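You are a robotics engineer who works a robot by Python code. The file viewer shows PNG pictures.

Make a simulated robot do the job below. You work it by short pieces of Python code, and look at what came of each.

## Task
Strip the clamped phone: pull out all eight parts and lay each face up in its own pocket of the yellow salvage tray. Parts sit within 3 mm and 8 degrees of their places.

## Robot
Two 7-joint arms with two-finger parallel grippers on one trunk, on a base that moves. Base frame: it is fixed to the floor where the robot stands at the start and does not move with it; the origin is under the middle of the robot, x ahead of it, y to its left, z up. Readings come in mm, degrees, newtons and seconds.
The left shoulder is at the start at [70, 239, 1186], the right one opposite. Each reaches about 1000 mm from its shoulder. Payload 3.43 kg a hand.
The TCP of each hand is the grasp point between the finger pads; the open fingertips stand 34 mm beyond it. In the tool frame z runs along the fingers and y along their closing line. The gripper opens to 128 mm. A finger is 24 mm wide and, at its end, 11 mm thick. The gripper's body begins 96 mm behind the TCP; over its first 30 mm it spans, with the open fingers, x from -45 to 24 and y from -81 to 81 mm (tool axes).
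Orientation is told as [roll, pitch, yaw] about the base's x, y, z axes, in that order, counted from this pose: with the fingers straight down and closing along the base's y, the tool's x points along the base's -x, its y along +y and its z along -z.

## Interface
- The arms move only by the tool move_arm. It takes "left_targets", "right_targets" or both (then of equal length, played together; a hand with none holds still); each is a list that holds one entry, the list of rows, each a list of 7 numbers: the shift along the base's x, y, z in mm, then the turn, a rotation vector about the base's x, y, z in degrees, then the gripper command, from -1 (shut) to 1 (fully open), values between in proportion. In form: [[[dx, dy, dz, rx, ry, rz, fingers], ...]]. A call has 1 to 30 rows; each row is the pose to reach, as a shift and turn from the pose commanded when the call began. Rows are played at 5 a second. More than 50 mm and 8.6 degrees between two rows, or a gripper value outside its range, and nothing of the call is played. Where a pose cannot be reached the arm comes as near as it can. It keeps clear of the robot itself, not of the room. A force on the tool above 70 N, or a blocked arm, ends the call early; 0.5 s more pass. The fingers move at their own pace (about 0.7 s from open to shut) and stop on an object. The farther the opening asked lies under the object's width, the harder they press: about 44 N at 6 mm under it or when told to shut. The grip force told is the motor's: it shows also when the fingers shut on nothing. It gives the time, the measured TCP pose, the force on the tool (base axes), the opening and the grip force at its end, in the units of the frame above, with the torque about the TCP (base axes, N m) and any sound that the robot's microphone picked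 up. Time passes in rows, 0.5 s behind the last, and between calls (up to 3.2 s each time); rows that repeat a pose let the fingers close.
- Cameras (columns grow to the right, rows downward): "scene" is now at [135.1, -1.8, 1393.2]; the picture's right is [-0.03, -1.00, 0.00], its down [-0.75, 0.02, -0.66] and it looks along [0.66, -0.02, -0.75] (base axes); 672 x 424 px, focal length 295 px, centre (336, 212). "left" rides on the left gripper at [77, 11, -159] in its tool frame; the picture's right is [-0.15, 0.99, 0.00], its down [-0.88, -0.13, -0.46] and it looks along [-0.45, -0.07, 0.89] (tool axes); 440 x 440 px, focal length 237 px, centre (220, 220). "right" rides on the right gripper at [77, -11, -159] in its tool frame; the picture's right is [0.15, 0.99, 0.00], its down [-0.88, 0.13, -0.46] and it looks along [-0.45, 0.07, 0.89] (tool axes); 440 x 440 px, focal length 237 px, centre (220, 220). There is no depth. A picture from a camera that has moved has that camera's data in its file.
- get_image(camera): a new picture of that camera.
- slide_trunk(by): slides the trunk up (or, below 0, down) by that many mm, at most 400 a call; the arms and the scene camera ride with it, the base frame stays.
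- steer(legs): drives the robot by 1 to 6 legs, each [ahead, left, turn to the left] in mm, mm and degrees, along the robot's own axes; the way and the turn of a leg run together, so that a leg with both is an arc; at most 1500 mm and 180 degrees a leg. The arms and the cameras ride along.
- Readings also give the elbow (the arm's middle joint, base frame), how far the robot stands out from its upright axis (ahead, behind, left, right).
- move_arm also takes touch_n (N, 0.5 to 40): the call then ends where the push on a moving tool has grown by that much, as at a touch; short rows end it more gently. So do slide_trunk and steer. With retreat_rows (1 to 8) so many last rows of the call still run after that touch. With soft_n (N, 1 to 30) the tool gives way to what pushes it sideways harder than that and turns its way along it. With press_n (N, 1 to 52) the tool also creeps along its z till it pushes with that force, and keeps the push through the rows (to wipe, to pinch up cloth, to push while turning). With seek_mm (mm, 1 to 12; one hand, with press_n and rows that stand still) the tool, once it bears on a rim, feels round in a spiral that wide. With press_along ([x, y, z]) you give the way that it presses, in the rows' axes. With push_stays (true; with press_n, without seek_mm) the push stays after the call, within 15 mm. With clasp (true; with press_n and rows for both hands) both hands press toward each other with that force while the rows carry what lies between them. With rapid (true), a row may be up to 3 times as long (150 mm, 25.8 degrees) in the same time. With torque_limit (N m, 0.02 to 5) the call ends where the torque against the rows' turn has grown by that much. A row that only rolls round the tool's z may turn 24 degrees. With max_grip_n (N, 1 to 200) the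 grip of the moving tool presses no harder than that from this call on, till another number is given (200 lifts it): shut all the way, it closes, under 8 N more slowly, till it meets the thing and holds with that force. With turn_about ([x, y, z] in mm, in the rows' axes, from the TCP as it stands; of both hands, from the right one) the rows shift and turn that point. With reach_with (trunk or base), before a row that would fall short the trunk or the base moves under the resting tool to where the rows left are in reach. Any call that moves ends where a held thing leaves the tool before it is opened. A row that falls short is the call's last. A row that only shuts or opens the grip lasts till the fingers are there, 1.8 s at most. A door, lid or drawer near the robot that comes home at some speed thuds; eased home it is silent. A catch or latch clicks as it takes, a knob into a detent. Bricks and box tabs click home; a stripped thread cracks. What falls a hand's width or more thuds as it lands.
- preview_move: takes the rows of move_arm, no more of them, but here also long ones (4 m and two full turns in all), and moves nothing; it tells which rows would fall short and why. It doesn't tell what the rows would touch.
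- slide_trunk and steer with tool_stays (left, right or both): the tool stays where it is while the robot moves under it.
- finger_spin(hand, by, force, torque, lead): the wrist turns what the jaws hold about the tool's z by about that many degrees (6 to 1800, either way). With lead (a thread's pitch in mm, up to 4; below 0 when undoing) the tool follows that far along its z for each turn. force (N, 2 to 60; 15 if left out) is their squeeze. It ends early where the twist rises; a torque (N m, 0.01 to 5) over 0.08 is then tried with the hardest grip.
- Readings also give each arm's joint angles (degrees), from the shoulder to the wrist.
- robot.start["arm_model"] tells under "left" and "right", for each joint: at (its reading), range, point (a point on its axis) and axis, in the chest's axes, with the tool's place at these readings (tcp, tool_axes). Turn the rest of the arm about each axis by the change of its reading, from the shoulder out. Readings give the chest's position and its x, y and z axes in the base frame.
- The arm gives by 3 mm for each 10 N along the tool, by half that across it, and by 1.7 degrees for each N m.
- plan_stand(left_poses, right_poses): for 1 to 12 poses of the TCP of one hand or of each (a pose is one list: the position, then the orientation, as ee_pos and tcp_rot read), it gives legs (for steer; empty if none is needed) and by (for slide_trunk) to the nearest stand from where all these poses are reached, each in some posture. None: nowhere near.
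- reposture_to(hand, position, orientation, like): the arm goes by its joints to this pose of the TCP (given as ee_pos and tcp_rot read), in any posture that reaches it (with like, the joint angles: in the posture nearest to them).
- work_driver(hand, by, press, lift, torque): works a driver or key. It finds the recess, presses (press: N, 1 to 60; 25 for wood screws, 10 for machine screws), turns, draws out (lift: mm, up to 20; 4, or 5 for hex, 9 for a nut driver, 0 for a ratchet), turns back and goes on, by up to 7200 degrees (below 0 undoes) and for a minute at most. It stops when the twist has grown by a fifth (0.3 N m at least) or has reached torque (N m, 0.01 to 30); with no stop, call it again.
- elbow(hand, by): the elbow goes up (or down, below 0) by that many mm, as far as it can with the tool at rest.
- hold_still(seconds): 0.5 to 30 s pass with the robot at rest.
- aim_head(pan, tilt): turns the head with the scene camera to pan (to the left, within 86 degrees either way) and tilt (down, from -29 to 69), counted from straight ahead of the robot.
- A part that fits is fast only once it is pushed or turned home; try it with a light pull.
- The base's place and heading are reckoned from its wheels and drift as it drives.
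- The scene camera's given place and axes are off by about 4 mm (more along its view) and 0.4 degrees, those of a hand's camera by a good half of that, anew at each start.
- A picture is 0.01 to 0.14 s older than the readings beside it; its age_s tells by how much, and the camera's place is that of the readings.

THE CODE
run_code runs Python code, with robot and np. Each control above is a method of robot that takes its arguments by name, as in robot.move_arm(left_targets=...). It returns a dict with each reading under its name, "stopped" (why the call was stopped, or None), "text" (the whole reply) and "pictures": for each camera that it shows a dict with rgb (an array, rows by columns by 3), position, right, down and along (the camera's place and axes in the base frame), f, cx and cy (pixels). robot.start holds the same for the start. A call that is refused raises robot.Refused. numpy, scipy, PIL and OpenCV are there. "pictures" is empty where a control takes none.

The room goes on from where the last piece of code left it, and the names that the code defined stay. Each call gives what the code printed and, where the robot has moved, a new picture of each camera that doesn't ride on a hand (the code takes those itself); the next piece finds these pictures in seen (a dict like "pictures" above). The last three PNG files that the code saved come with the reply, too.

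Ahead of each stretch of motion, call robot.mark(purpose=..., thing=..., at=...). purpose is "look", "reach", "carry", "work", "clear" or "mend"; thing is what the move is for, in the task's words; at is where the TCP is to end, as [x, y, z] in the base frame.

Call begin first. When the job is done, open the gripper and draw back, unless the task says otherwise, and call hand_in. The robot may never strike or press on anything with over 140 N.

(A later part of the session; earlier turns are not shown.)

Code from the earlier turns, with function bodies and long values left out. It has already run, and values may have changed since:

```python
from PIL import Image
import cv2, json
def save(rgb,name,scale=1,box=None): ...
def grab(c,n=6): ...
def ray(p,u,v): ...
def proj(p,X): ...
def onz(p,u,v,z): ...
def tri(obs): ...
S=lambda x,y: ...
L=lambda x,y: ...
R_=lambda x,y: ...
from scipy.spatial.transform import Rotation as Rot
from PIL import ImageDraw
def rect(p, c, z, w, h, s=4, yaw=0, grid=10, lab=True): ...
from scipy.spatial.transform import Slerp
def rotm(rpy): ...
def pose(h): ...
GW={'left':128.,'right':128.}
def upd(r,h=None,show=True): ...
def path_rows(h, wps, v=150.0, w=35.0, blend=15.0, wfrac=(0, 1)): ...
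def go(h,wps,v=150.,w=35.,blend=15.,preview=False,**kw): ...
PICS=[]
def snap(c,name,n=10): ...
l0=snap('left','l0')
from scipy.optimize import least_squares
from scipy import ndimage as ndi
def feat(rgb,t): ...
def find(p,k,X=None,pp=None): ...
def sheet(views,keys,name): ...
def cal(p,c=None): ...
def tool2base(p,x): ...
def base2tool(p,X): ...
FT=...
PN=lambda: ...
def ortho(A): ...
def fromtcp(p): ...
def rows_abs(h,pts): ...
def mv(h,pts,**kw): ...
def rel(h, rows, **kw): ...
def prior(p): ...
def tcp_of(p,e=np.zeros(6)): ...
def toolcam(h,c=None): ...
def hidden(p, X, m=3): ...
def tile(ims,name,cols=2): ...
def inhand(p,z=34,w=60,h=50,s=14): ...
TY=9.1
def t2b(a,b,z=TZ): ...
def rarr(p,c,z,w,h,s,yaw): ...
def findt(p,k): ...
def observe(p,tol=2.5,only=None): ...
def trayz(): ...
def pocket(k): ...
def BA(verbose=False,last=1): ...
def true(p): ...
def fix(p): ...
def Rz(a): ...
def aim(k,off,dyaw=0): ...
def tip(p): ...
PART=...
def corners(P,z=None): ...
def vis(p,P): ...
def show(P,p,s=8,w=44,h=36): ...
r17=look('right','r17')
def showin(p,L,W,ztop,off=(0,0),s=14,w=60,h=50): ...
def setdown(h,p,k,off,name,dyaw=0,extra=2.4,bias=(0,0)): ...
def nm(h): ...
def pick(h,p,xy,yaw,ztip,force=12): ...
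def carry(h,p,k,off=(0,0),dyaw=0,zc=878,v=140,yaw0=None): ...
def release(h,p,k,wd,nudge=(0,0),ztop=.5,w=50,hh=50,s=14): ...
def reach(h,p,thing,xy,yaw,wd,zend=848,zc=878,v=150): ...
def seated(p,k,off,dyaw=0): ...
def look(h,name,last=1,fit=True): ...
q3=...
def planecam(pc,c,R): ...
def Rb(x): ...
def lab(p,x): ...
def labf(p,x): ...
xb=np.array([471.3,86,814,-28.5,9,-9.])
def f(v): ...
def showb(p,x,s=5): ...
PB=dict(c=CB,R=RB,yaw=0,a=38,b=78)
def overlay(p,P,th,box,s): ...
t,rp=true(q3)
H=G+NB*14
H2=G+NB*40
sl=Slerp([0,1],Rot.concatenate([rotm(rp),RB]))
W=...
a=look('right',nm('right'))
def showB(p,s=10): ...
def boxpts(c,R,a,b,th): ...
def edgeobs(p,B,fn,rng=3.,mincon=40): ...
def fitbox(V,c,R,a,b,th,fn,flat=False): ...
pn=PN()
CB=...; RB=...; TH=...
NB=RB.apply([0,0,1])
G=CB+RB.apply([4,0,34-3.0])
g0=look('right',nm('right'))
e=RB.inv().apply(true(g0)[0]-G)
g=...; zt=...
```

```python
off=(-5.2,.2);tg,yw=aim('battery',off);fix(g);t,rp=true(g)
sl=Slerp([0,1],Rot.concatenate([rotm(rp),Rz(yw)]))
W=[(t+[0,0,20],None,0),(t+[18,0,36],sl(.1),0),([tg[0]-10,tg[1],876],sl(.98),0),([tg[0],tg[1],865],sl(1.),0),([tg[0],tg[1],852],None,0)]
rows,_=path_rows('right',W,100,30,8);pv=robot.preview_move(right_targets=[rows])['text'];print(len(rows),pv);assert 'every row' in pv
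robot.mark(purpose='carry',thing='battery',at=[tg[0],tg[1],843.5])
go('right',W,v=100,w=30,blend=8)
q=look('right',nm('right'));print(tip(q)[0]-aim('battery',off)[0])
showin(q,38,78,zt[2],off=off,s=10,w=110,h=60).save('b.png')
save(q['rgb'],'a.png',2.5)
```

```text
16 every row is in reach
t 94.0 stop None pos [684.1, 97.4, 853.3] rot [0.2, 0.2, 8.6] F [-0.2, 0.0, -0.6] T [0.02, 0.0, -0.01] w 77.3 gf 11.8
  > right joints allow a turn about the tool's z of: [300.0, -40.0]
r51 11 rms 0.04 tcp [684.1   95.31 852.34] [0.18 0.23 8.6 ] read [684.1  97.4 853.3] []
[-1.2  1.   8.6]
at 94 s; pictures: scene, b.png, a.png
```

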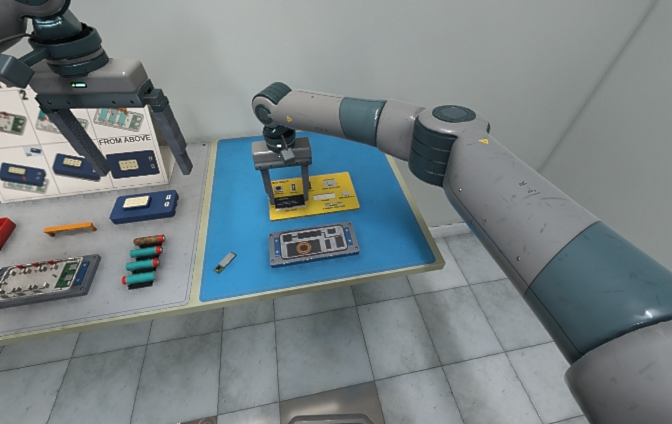

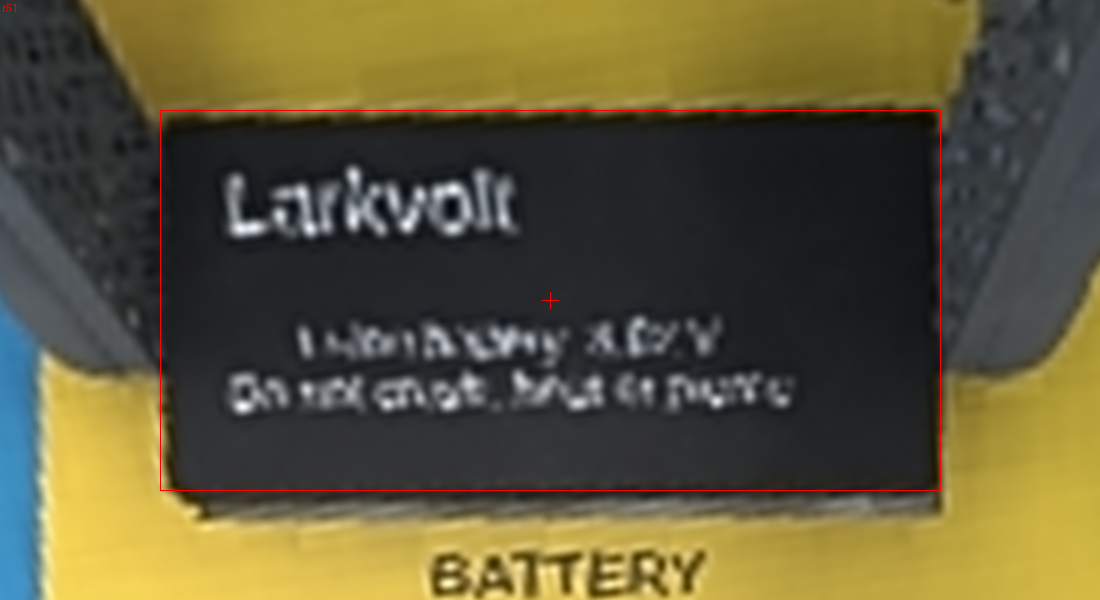

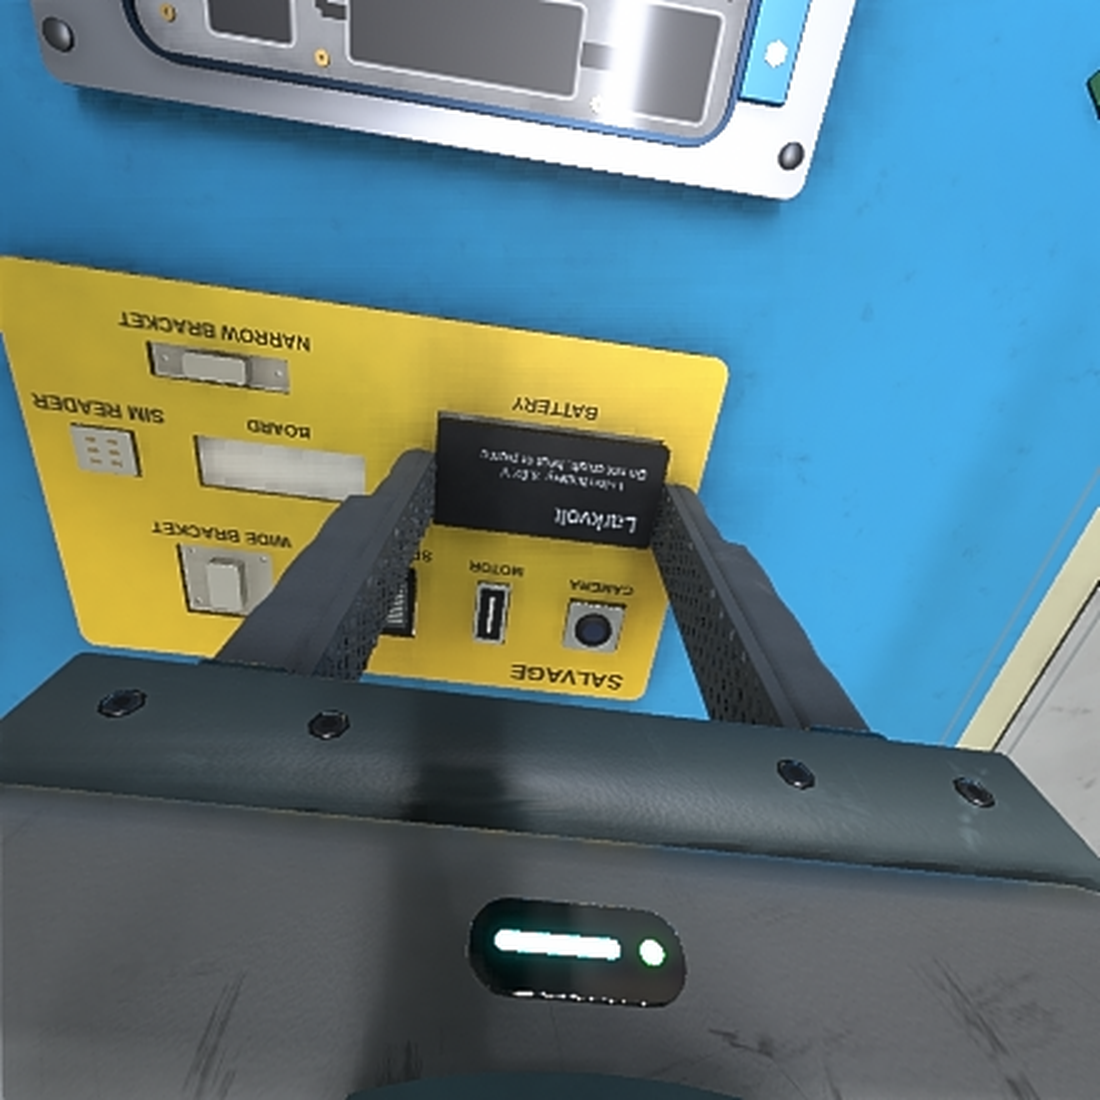

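```python
off=(-5.2,.1)
q2=setdown('right',q,'battery',off,nm('right'),dyaw=-.5)
ok,nd=seated(q2,'battery',off,-.5);print(ok,nd)
showin(q2,38,78,zt[2],off=off,s=10,w=110,h=60).save('b.png')
```

```text
t 96.5 stop stopped in row 10 (right hand): the force on the tool changed by as much as was asked; the commanded pose now lies on the row's line, as far along as the tool got pos [685.6, 95.0, 843.0] rot [0.1, 0.1, 8.5] F [-0.3, 1.0, 0.5] T [-0.01, 0.01, -0.03] w 77.3 gf 11.8
  > right joints allow a turn about the tool's z of: [300.0, -40.0]
  > stopped in row 10 (right hand): the force on the tool changed by as much as was asked; the commanded pose now lies on the row's line, as far along as the tool got
r52 11 rms 0.04 tcp [685.74  93.73 843.26] [0.07 0.13 8.51] read [685.6  95.  843. ] []
err [ 0.37 -0.79 -0.39] -0.051112422072360886
True (0, np.float64(0.5520633043330944))
at 96 s; pictures: scene, b.png
```

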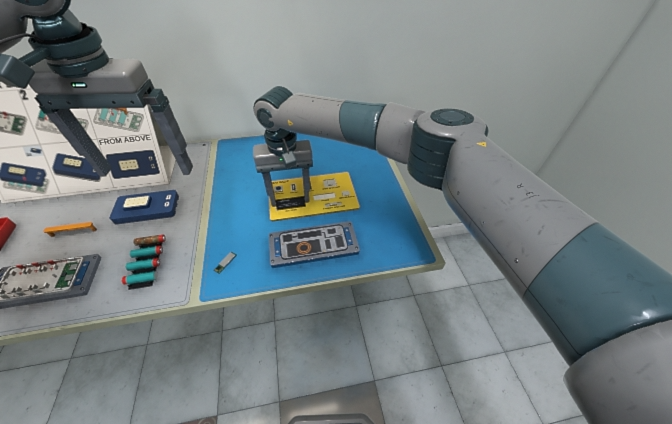

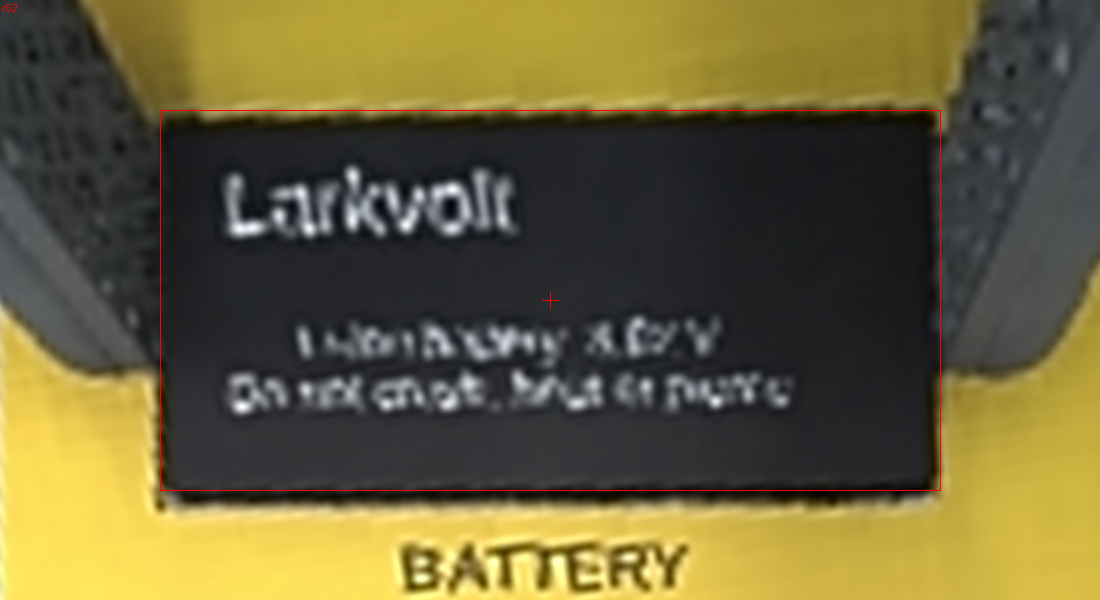

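```python
q3=release('right',q2,'battery',84,nudge=(-.2,.5),ztop=1.7,w=110,hh=60,s=10)
pn=PN()
PART['board'].update(c=[504.2,229.0,804.2],yaw=58)
tile([show(PART['board'],pn[n],w=80,h=36) for n in ['l0','r1','r2','r48','r49','r5']],'b.png',2)
save(l0['rgb'],'c.png',6,(110,160,330,240))
for Y,Y2 in[(-32,-80.9),(148,99.1)]:
    p0,r0_=pose('left')
    pts=[([520,270,980],[0,0,Y/2],60),([504,229,870],[0,0,Y],28),([504,229,837],[0,0,Y],28),([504,229,880],[0,0,Y],28),([705,3,880],[0,0,Y2],28),([705,3,843],[0,0,Y2],28)]
    rr=rows_abs('right',[([686,94,900],[0,0,9],84)]+[([520,-260,1020],[0,0,0],84)]*5)
    print(Y,robot.preview_move(left_targets=[rows_abs('left',pts)],right_targets=[rr])['text'])
```

```text
t 97.1 stop None pos [685.1, 95.0, 842.9] rot [0.0, 0.2, 9.0] F [0.5, -0.3, 0.4] T [-0.02, -0.01, 0.01] w 84.1 gf 0.1
  > right joints allow a turn about the tool's z of: [300.0, -40.0]
r53 10 rms 0.03 tcp [685.19  93.74 843.14] [-0.03  0.23  9.01] read [685.1  95.  842.9] []
-32 left hand would fall short: row 5, 6 (row 5: joint 7 at its end (1 is at the shoulder); short by 122.0 mm and 20.0 degrees; the last pose is in reach with the trunk moved by -350.0 mm; with reach_with the robot looks for a place from which the rows are in reach)
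148 every row is in reach
at 97 s; pictures: scene, a.png, b.png, c.png
```

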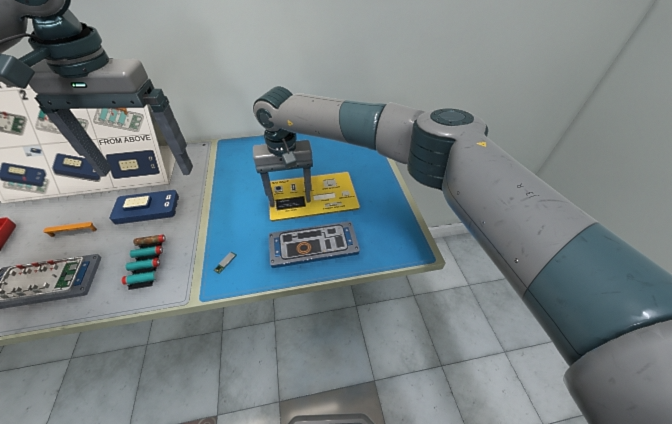

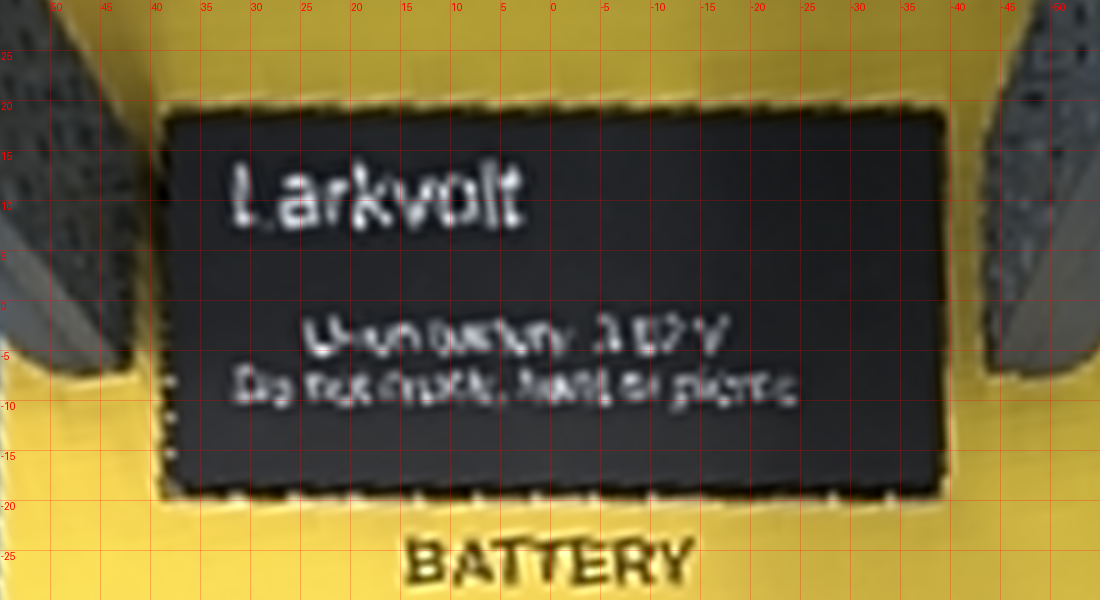

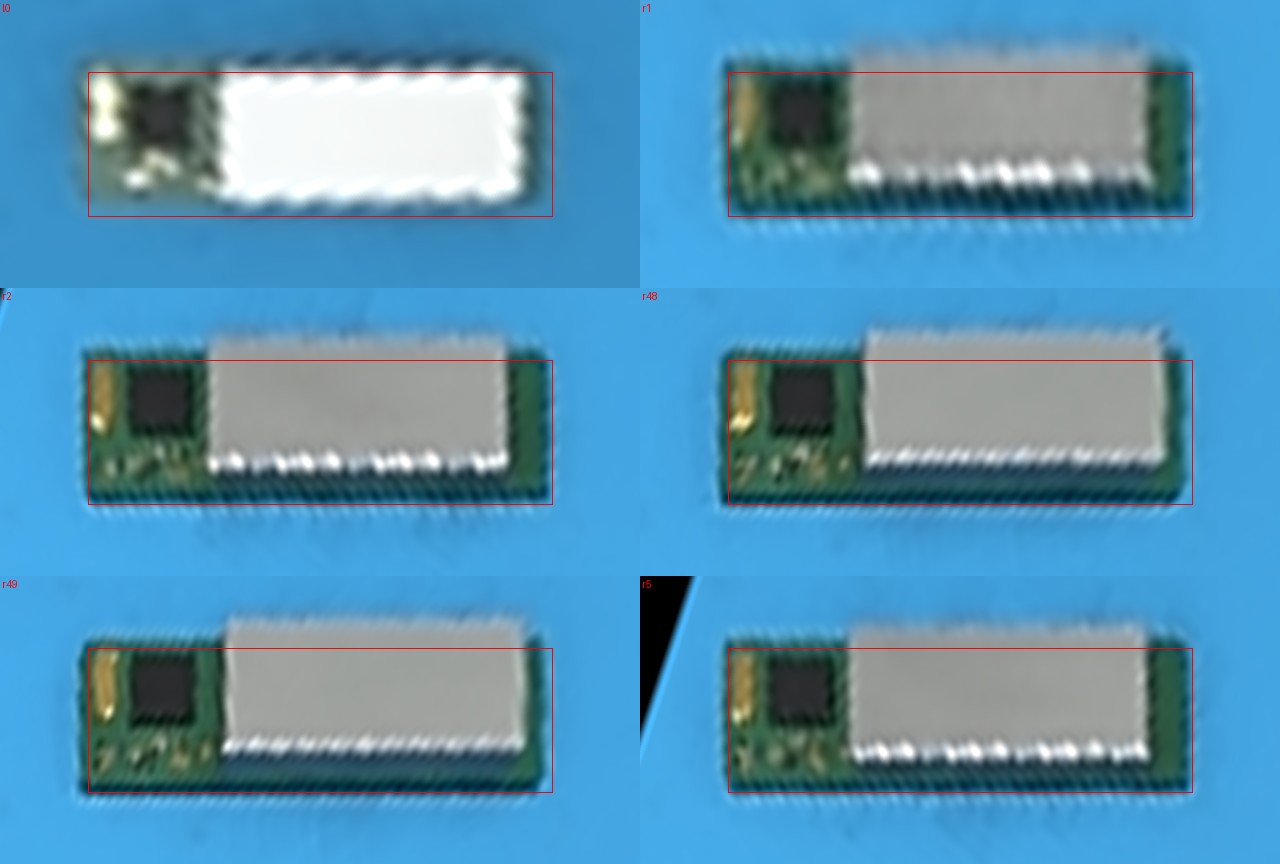

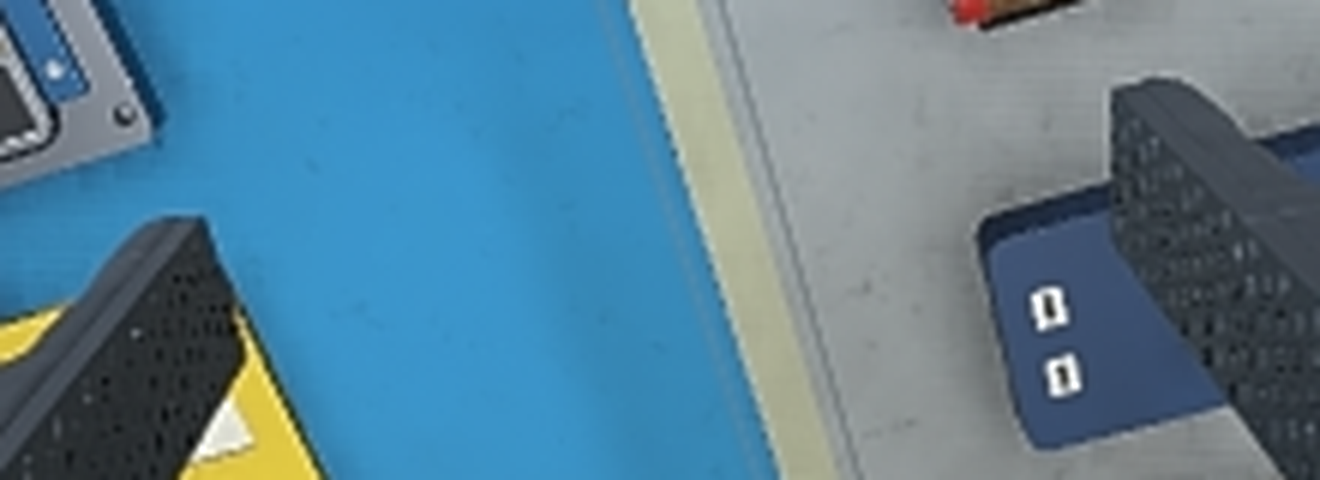

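```python
FT+=[('l0',1,-1,143.8,195.8),('l0',-1,-1,151.2,219.7),('l0',1,1,295.0,175.0),('l0',-1,1,295.2,200.5)]
BA(True)
PART['board'].update(c=[504.2,230.2,804.1],yaw=58)
gp=np.array(PART['board']['c'])+Rz(58).apply([0,-5,0])
fix(q3);t=true(q3)[0]
rl,_=path_rows('left',[([520,265,985],[0,0,74],78),([gp[0],gp[1],880],[0,0,146],28),([gp[0],gp[1],852],[0,0,148],28)],v=110,w=40,blend=15)
rr,_=path_rows('right',[([t[0],t[1],885],None,84),([530,-220,1030],[0,0,0],128)],v=115,w=40,blend=20)
n=max(len(rl),len(rr));print(len(rl),len(rr));rl+=[rl[-1]]*(n-len(rl));rr+=[rr[-1]]*(n-len(rr))
pv=robot.preview_move(left_targets=[rl],right_targets=[rr])['text'];print(pv);assert 'every row' in pv
robot.mark(purpose='reach',thing='board',at=[gp[0],gp[1],838.6])
r=robot.move_arm(left_targets=[rl],right_targets=[rr]);GW.update(left=28,right=128);upd(r,'left');upd(r,'right')
a=look('left',nm('left'));BA(True);print(tip(a),gp)
save(a['rgb'],'a.png',2.5)
show(PART['board'],a,s=12,w=90,h=60).save('b.png')
```

```text
L [ 0.79  0.13 -0.08  0.01 -0.05 -0.11] [0.44 0.47 0.6  0.11 0.1  0.08]
R [ 1.08 -0.49 -1.33  0.13 -0.08  0.31] [0.13 0.2  0.31 0.03 0.03 0.04]
finger [11.7   1.02 34.09] trayz 809.6823991238894
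r53 10 rms 0.03 tcp [685.21  93.75 843.13] [-0.03  0.23  9.01] read [685.1  95.  842.9] []
22 21
every row is in reach
t 102.8 stop None pos [506.7, 227.5, 854.6] rot [0.3, -0.1, 147.8] F [-0.9, 0.0, 0.3] T [-0.02, -0.03, 0.01] w 28.2 gf 0.0
  > left joints allow a turn about the tool's z of: [210.0, -130.0]
  > right joints allow a turn about the tool's z of: [280.0, -60.0]
t 102.8 stop None pos [531.7, -221.4, 1032.0] rot [0.2, 0.0, -0.3] F [0.7, 0.3, 0.2] T [0.0, 0.05, -0.02] w 127.2 gf 0.1
  > left joints allow a turn about the tool's z of: [210.0, -130.0]
  > right joints allow a turn about the tool's z of: [280.0, -60.0]
l54 4 rms 0.02 tcp [506.21 227.65 854.4 ] [  0.24  -0.11 147.85] read [506.7 227.5 854.6] []
L [ 0.96  0.05  0.21  0.   -0.09 -0.12] [0.38 0.44 0.49 0.11 0.09 0.07]
R [ 1.08 -0.47 -1.35  0.13 -0.08  0.31] [0.13 0.2  0.31 0.03 0.03 0.04]
finger [11.69  0.99 34.11] trayz 809.7093303579198
l54 4 rms 0.02 tcp [506.21 227.65 854.4 ] [  0.24  -0.11 147.85] read [506.7 227.5 854.6] []
(array([506.08, 227.56, 820.4 ]), array([  0.24,  -0.11, 147.85])) [508.44 227.55 804.1 ]
at 103 s; pictures: scene, a.png, b.png
```

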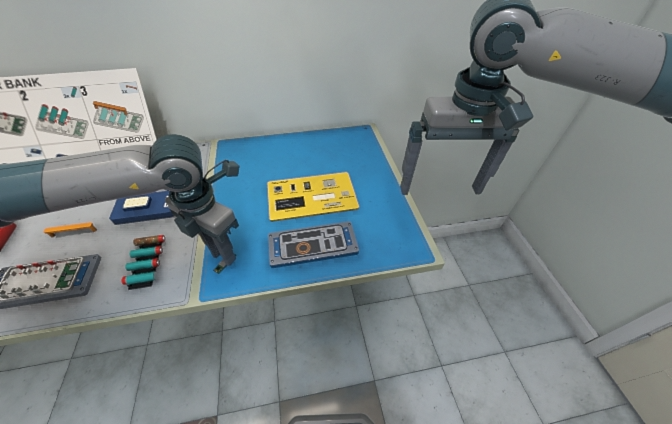

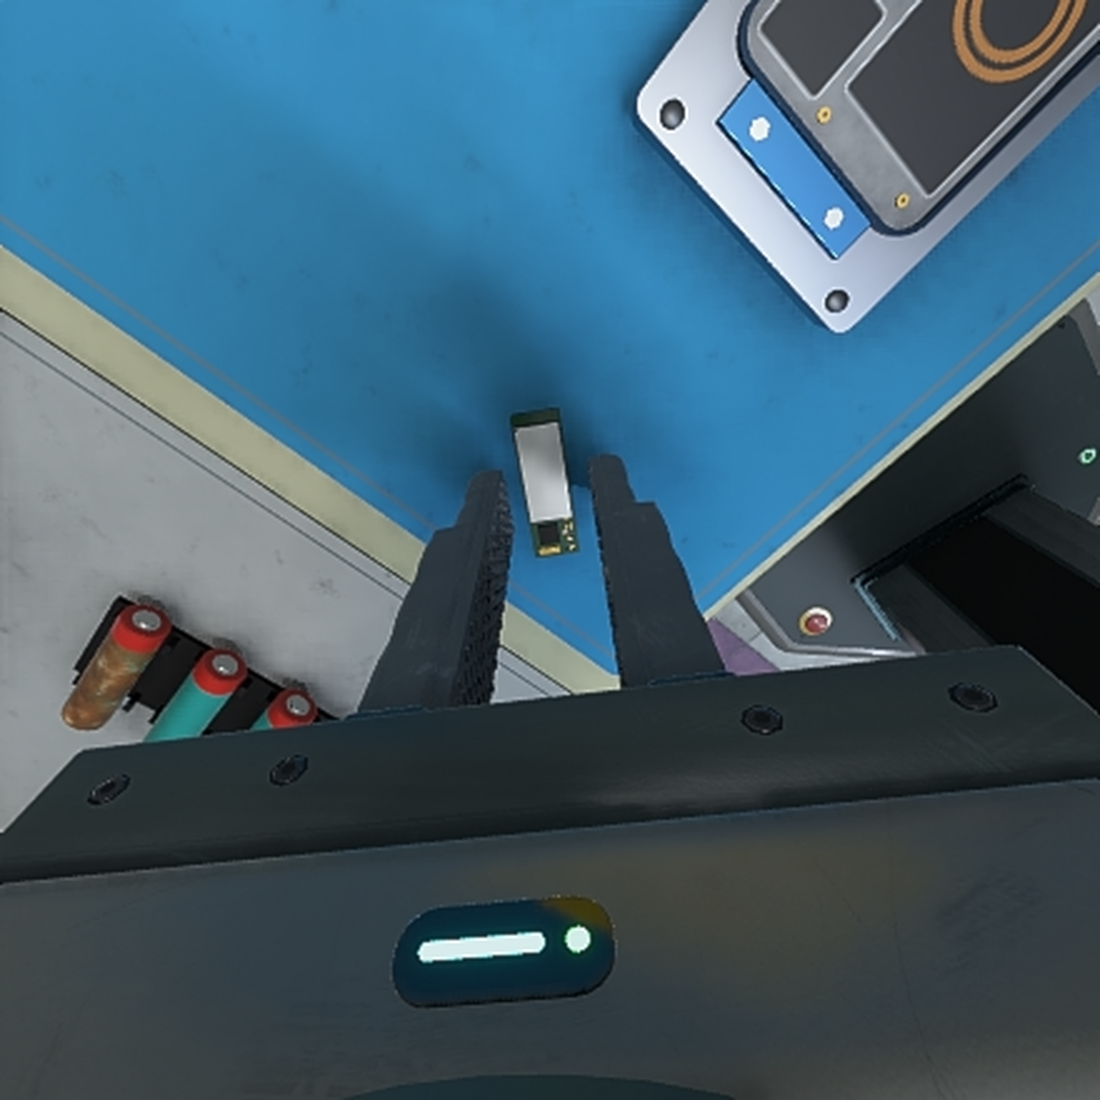

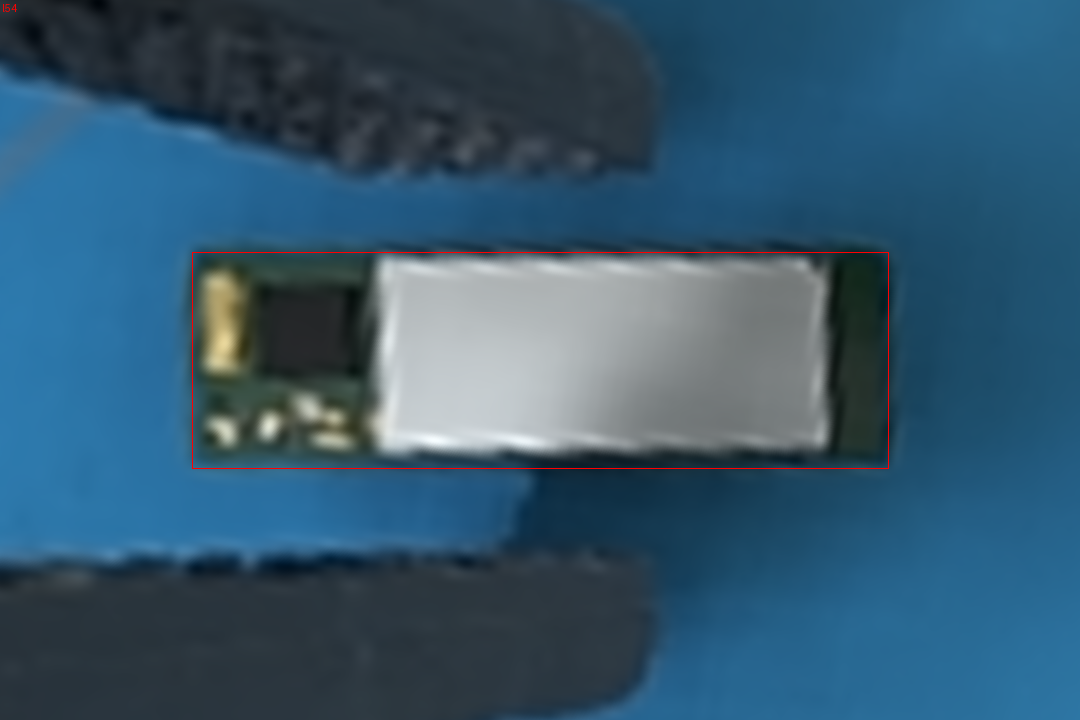

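```python
def hidden(p,X,m=3):
    tc=toolcam(p['cam']);uv=proj(p['cal'],X);w=p['w']/2
    u=uv[0] if p['cam']=='right' else 440-uv[0]
    if uv[1]>259+(u-30)*.11-m: return True
    for sy in (-1,1):
        for pts in ([(sx*12,sy*(w+t),z) for sx in(-1,1) for t,z in[(0,34),(12,34),(0,0),(13,0)]],[(sx*13,sy*(w+t),z) for sx in(-1,1) for t,z in[(0,5),(18,5),(0,-96),(22,-96)]]):
            hull=cv2.convexHull(proj(tc,np.array(pts,float)).astype(np.float32))
            if cv2.pointPolygonTest(hull,(float(uv[0]),float(uv[1])),True)>-m: return True
    return False
print('mat',tip(r17)[0][2])
PART['board']['c']=list(np.array(PART['board']['c'])+Rz(58).apply([.5,-.1,0]))
gp=np.array(PART['board']['c'])+Rz(58).apply([0,-4.5,0])
g=pick('left',a,gp,148,804.7)
zt=804.2-true(g)[0][2]
off=(Rz(-148).apply(np.array(PART['board']['c'])-tip(g)[0])[0],0);print(off)
showin(g,58,18,zt,off=off,w=50,h=70,s=12).save('b.png')
if 13<g['w']<19.5 and tip(g)[0][2]<805.9:
    q=carry('left',g,'board',off,dyaw=90,zc=882,v=150)
    tile([showin(g,58,18,zt,off=off,w=50,h=70,s=12),showin(q,58,18,zt,off=off,w=50,h=70,s=12)],'b.png')
    save(q['rgb'],'a.png',2.5)
```

```text
mat 802.3513180247219
t 104.2 stop None pos [509.3, 228.2, 840.0] rot [0.0, 0.1, 147.8] F [0.2, 0.3, 0.2] T [-0.01, -0.04, -0.02] w 28.2 gf 0.1
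  > left joints allow a turn about the tool's z of: [210.0, -130.0]
l55 4 rms 0.02 tcp [508.02 227.69 839.42] [  0.02   0.17 147.79] read [509.3 228.2 840. ] []
dz -0.7181994651127752
t 105.6 stop None pos [508.4, 227.9, 838.8] rot [0.2, -0.1, 148.3] F [-0.5, 0.5, -0.1] T [0.02, -0.02, -0.03] w 15.4 gf 9.9
  > left joints allow a turn about the tool's z of: [210.0, -130.0]
l56 4 rms 0.04 tcp [508.14 228.06 838.66] [  0.12  -0.02 148.21] read [508.4 227.9 838.8] []
tip (array([508.1 , 228.01, 804.66]), array([  0.12,  -0.02, 148.21]))
(np.float64(4.36741493001608), 0)
14 every row is in reach
t 109.6 stop None pos [707.2, -2.3, 849.4] rot [-0.1, 0.1, 99.0] F [-0.7, -0.5, 0.0] T [0.02, 0.02, 0.01] w 15.4 gf 9.3
  > left joints allow a turn about the tool's z of: [140.0, -200.0]
l57 8 rms 0.06 tcp [706.13  -2.19 849.14] [-0.11  0.13 99.02] read [707.2  -2.3 849.4] []
err [ 0.86 -0.74  5.52]
at 110 s; pictures: scene, b.png, a.png
```

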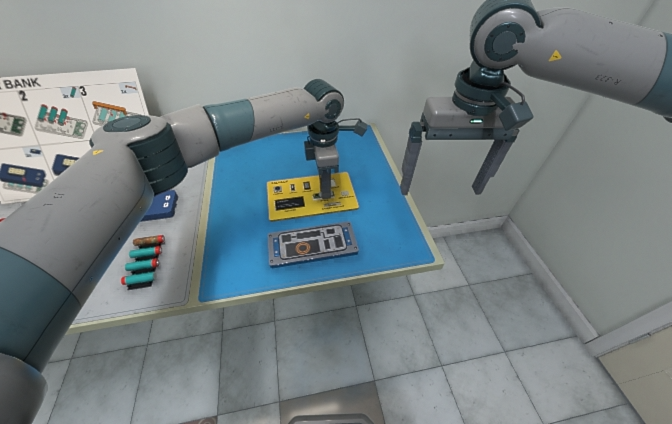

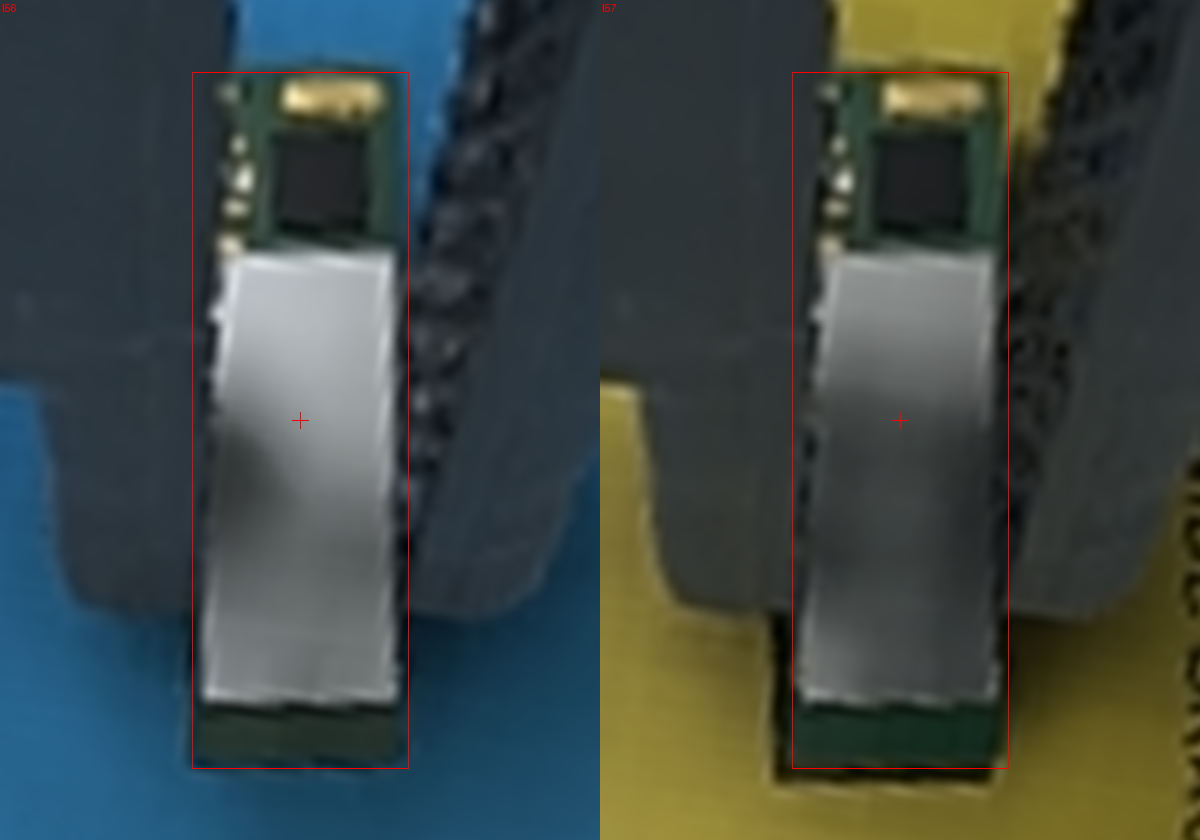

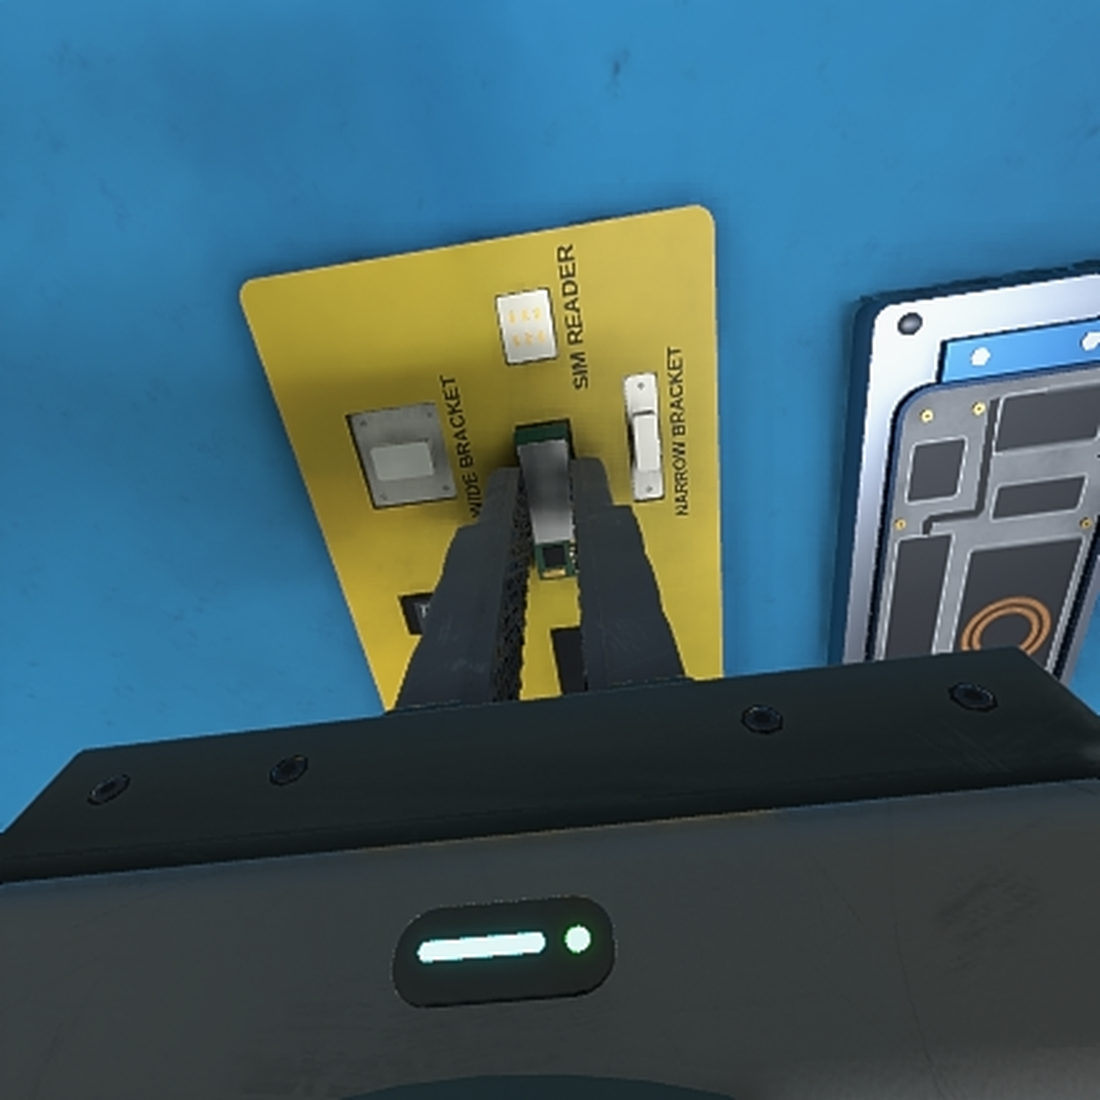

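```python
off=(4.55,.2)
q2=setdown('left',q,'board',off,nm('left'),dyaw=90)
ok,nd=seated(q2,'board',off,90);print(ok,nd)
showin(q2,58,18,zt,off=off,w=50,h=70,s=12).save('b.png')
if ok: q3=release('left',q2,'board',23,nudge=nd,ztop=-1.5,w=80,hh=50,s=12)
```

```text
t 111.8 stop stopped in row 8 (left hand): the force on the tool changed by as much as was asked; the commanded pose now lies on the row's line, as far along as the tool got pos [704.8, -1.7, 842.8] rot [0.0, 0.1, 99.0] F [0.5, 0.5, 0.6] T [-0.03, 0.03, 0.05] w 15.4 gf 9.8
  > left joints allow a turn about the tool's z of: [140.0, -200.0]
  > stopped in row 8 (left hand): the force on the tool changed by as much as was asked; the commanded pose now lies on the row's line, as far along as the tool got
l58 8 rms 0.07 tcp [705.86  -1.53 843.15] [-0.09  0.2  99.02] read [704.8  -1.7 842.8] []
err [ 0.37 -0.02 -0.43] -0.041257131789507184
True (0, 0)
t 112.7 stop None pos [706.5, -0.7, 843.7] rot [0.0, 0.0, 99.0] F [0.0, 0.7, 0.3] T [0.02, -0.01, -0.02] w 23.4 gf 0.0
  > left joints allow a turn about the tool's z of: [140.0, -200.0]
l59 8 rms 0.06 tcp [705.67  -0.86 843.82] [ 0.01  0.08 99.04] read [706.5  -0.7 843.7] []
at 113 s; pictures: scene, b.png, a.png
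```

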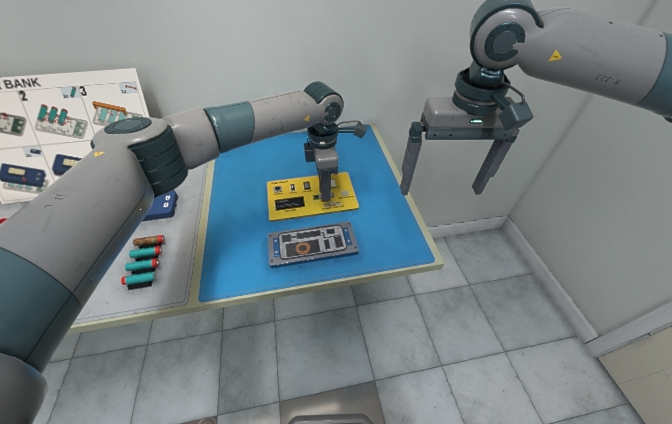

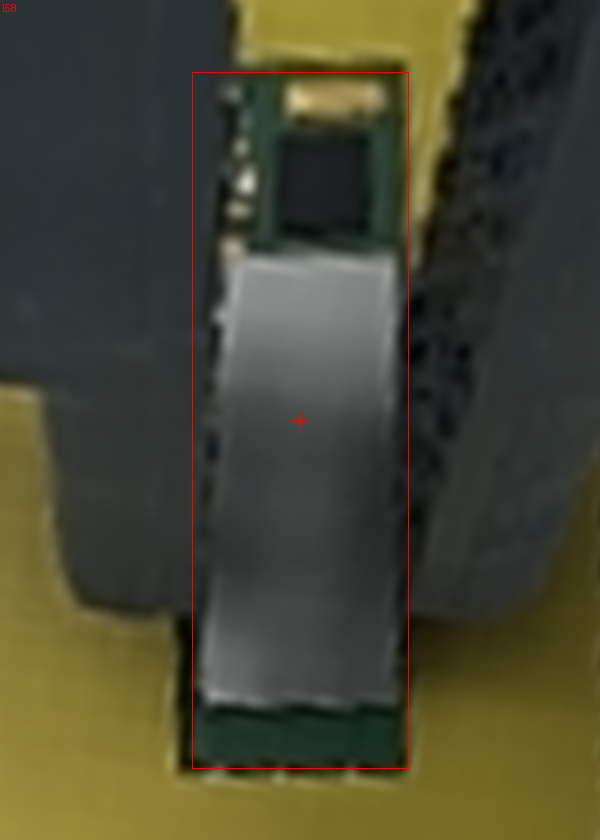

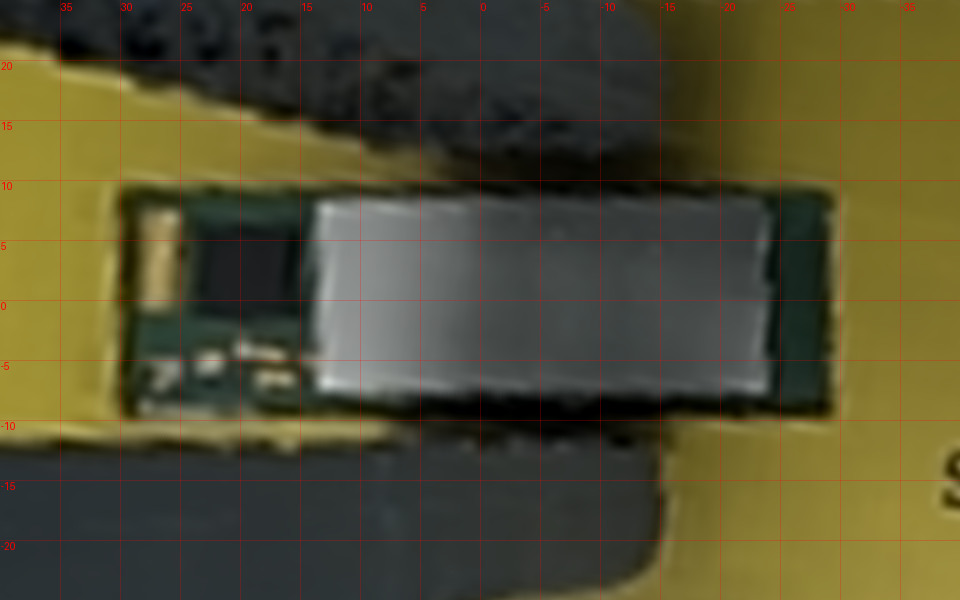

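```python
fix(q3);t=true(q3)[0]
robot.mark(purpose='clear',thing='board',at=[660,85,985])
go('left',[([t[0],t[1],872],None,24),([660,85,985],[0,0,99],128)],v=130,blend=12)
fin=look('left',nm('left'));rfin=look('right',nm('right'))
rect(fin['cal'],t2b(-2,3),trayz(),260,170,s=5,yaw=TY,grid=0).save('a.png')
pn=PN();order=[p['name'] for p in PICS]
after={'wide':'r9','narrow':'r16','speaker':'r21','motor':'r35','camera':'r41','sim':'r47','battery':'r53','board':'l59'}
dims={'wide':(30,34,-2.2),'narrow':(10,44,-2.2),'speaker':(32,18,.8),'motor':(28,12,.8),'camera':(22,22,2),'sim':(16,20,.8),'battery':(38,78,2),'board':(18,58,-1.5)}
ims=[];VV={}
for k,(A,B,dz) in dims.items():
    c,yw,_,_=pocket(k);P=dict(c=c+[0,0,dz],yaw=yw,a=A,b=B)
    V=[p for p in PICS[order.index(after[k]):] if p['name']==after[k] or vis(p,P)];VV[k]=V;print(k,[p['name'] for p in V])
    V=[p for p in V if p is not rfin]
    s=8 if B<40 else (6 if B<60 else 4)
    ims+=[show(P,V[i],s=s,w=352/s,h=300/s) for i in np.round(np.linspace(0,len(V)-1,4)).astype(int)]
tile(ims[:16],'b.png',4);tile(ims[16:],'c.png',4)
```

```text
t 115.1 stop None pos [659.1, 84.0, 985.0] rot [0.0, 0.1, 99.0] F [-0.3, 0.4, 0.7] T [-0.02, 0.0, 0.03] w 127.7 gf 0.1
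  > left joints allow a turn about the tool's z of: [150.0, -190.0]
l60 20 rms 0.11 tcp [659.    83.97 985.86] [-0.02  0.18 99.03] read [659.1  84.  985. ] []
r61 11 rms 0.1 tcp [ 529.94 -221.94 1030.96] [ 0.36  0.08 -0.45] read [ 531.3 -221.6 1031.7] []
wide ['r9', 'r16', 'r17', 'r18', 'r19', 'r20', 'r21', 'r33', 'r34', 'r35', 'r39', 'r40', 'r41', 'l57', 'l58', 'l59', 'l60']
narrow ['r16', 'r17', 'r18', 'r19', 'r20', 'r21', 'r22', 'r31', 'r32', 'r33', 'r34', 'r35', 'r38', 'r39', 'r45', 'r46', 'r47', 'r51', 'r52', 'r53', 'l60']
speaker ['r21', 'r39', 'r40', 'r41', 'r45', 'r46', 'r47', 'l60']
motor ['r35', 'r45', 'r46', 'r47', 'r51', 'r52', 'r53', 'l60']
camera ['r41', 'r45', 'r46', 'r47', 'r51', 'r52', 'r53', 'l60']
sim ['r47', 'r51', 'r52', 'r53', 'l57', 'l58', 'l59', 'l60', 'r61']
battery ['r53', 'l60']
board ['l59', 'l60']
at 115 s; pictures: scene, a.png, b.png, c.png
```

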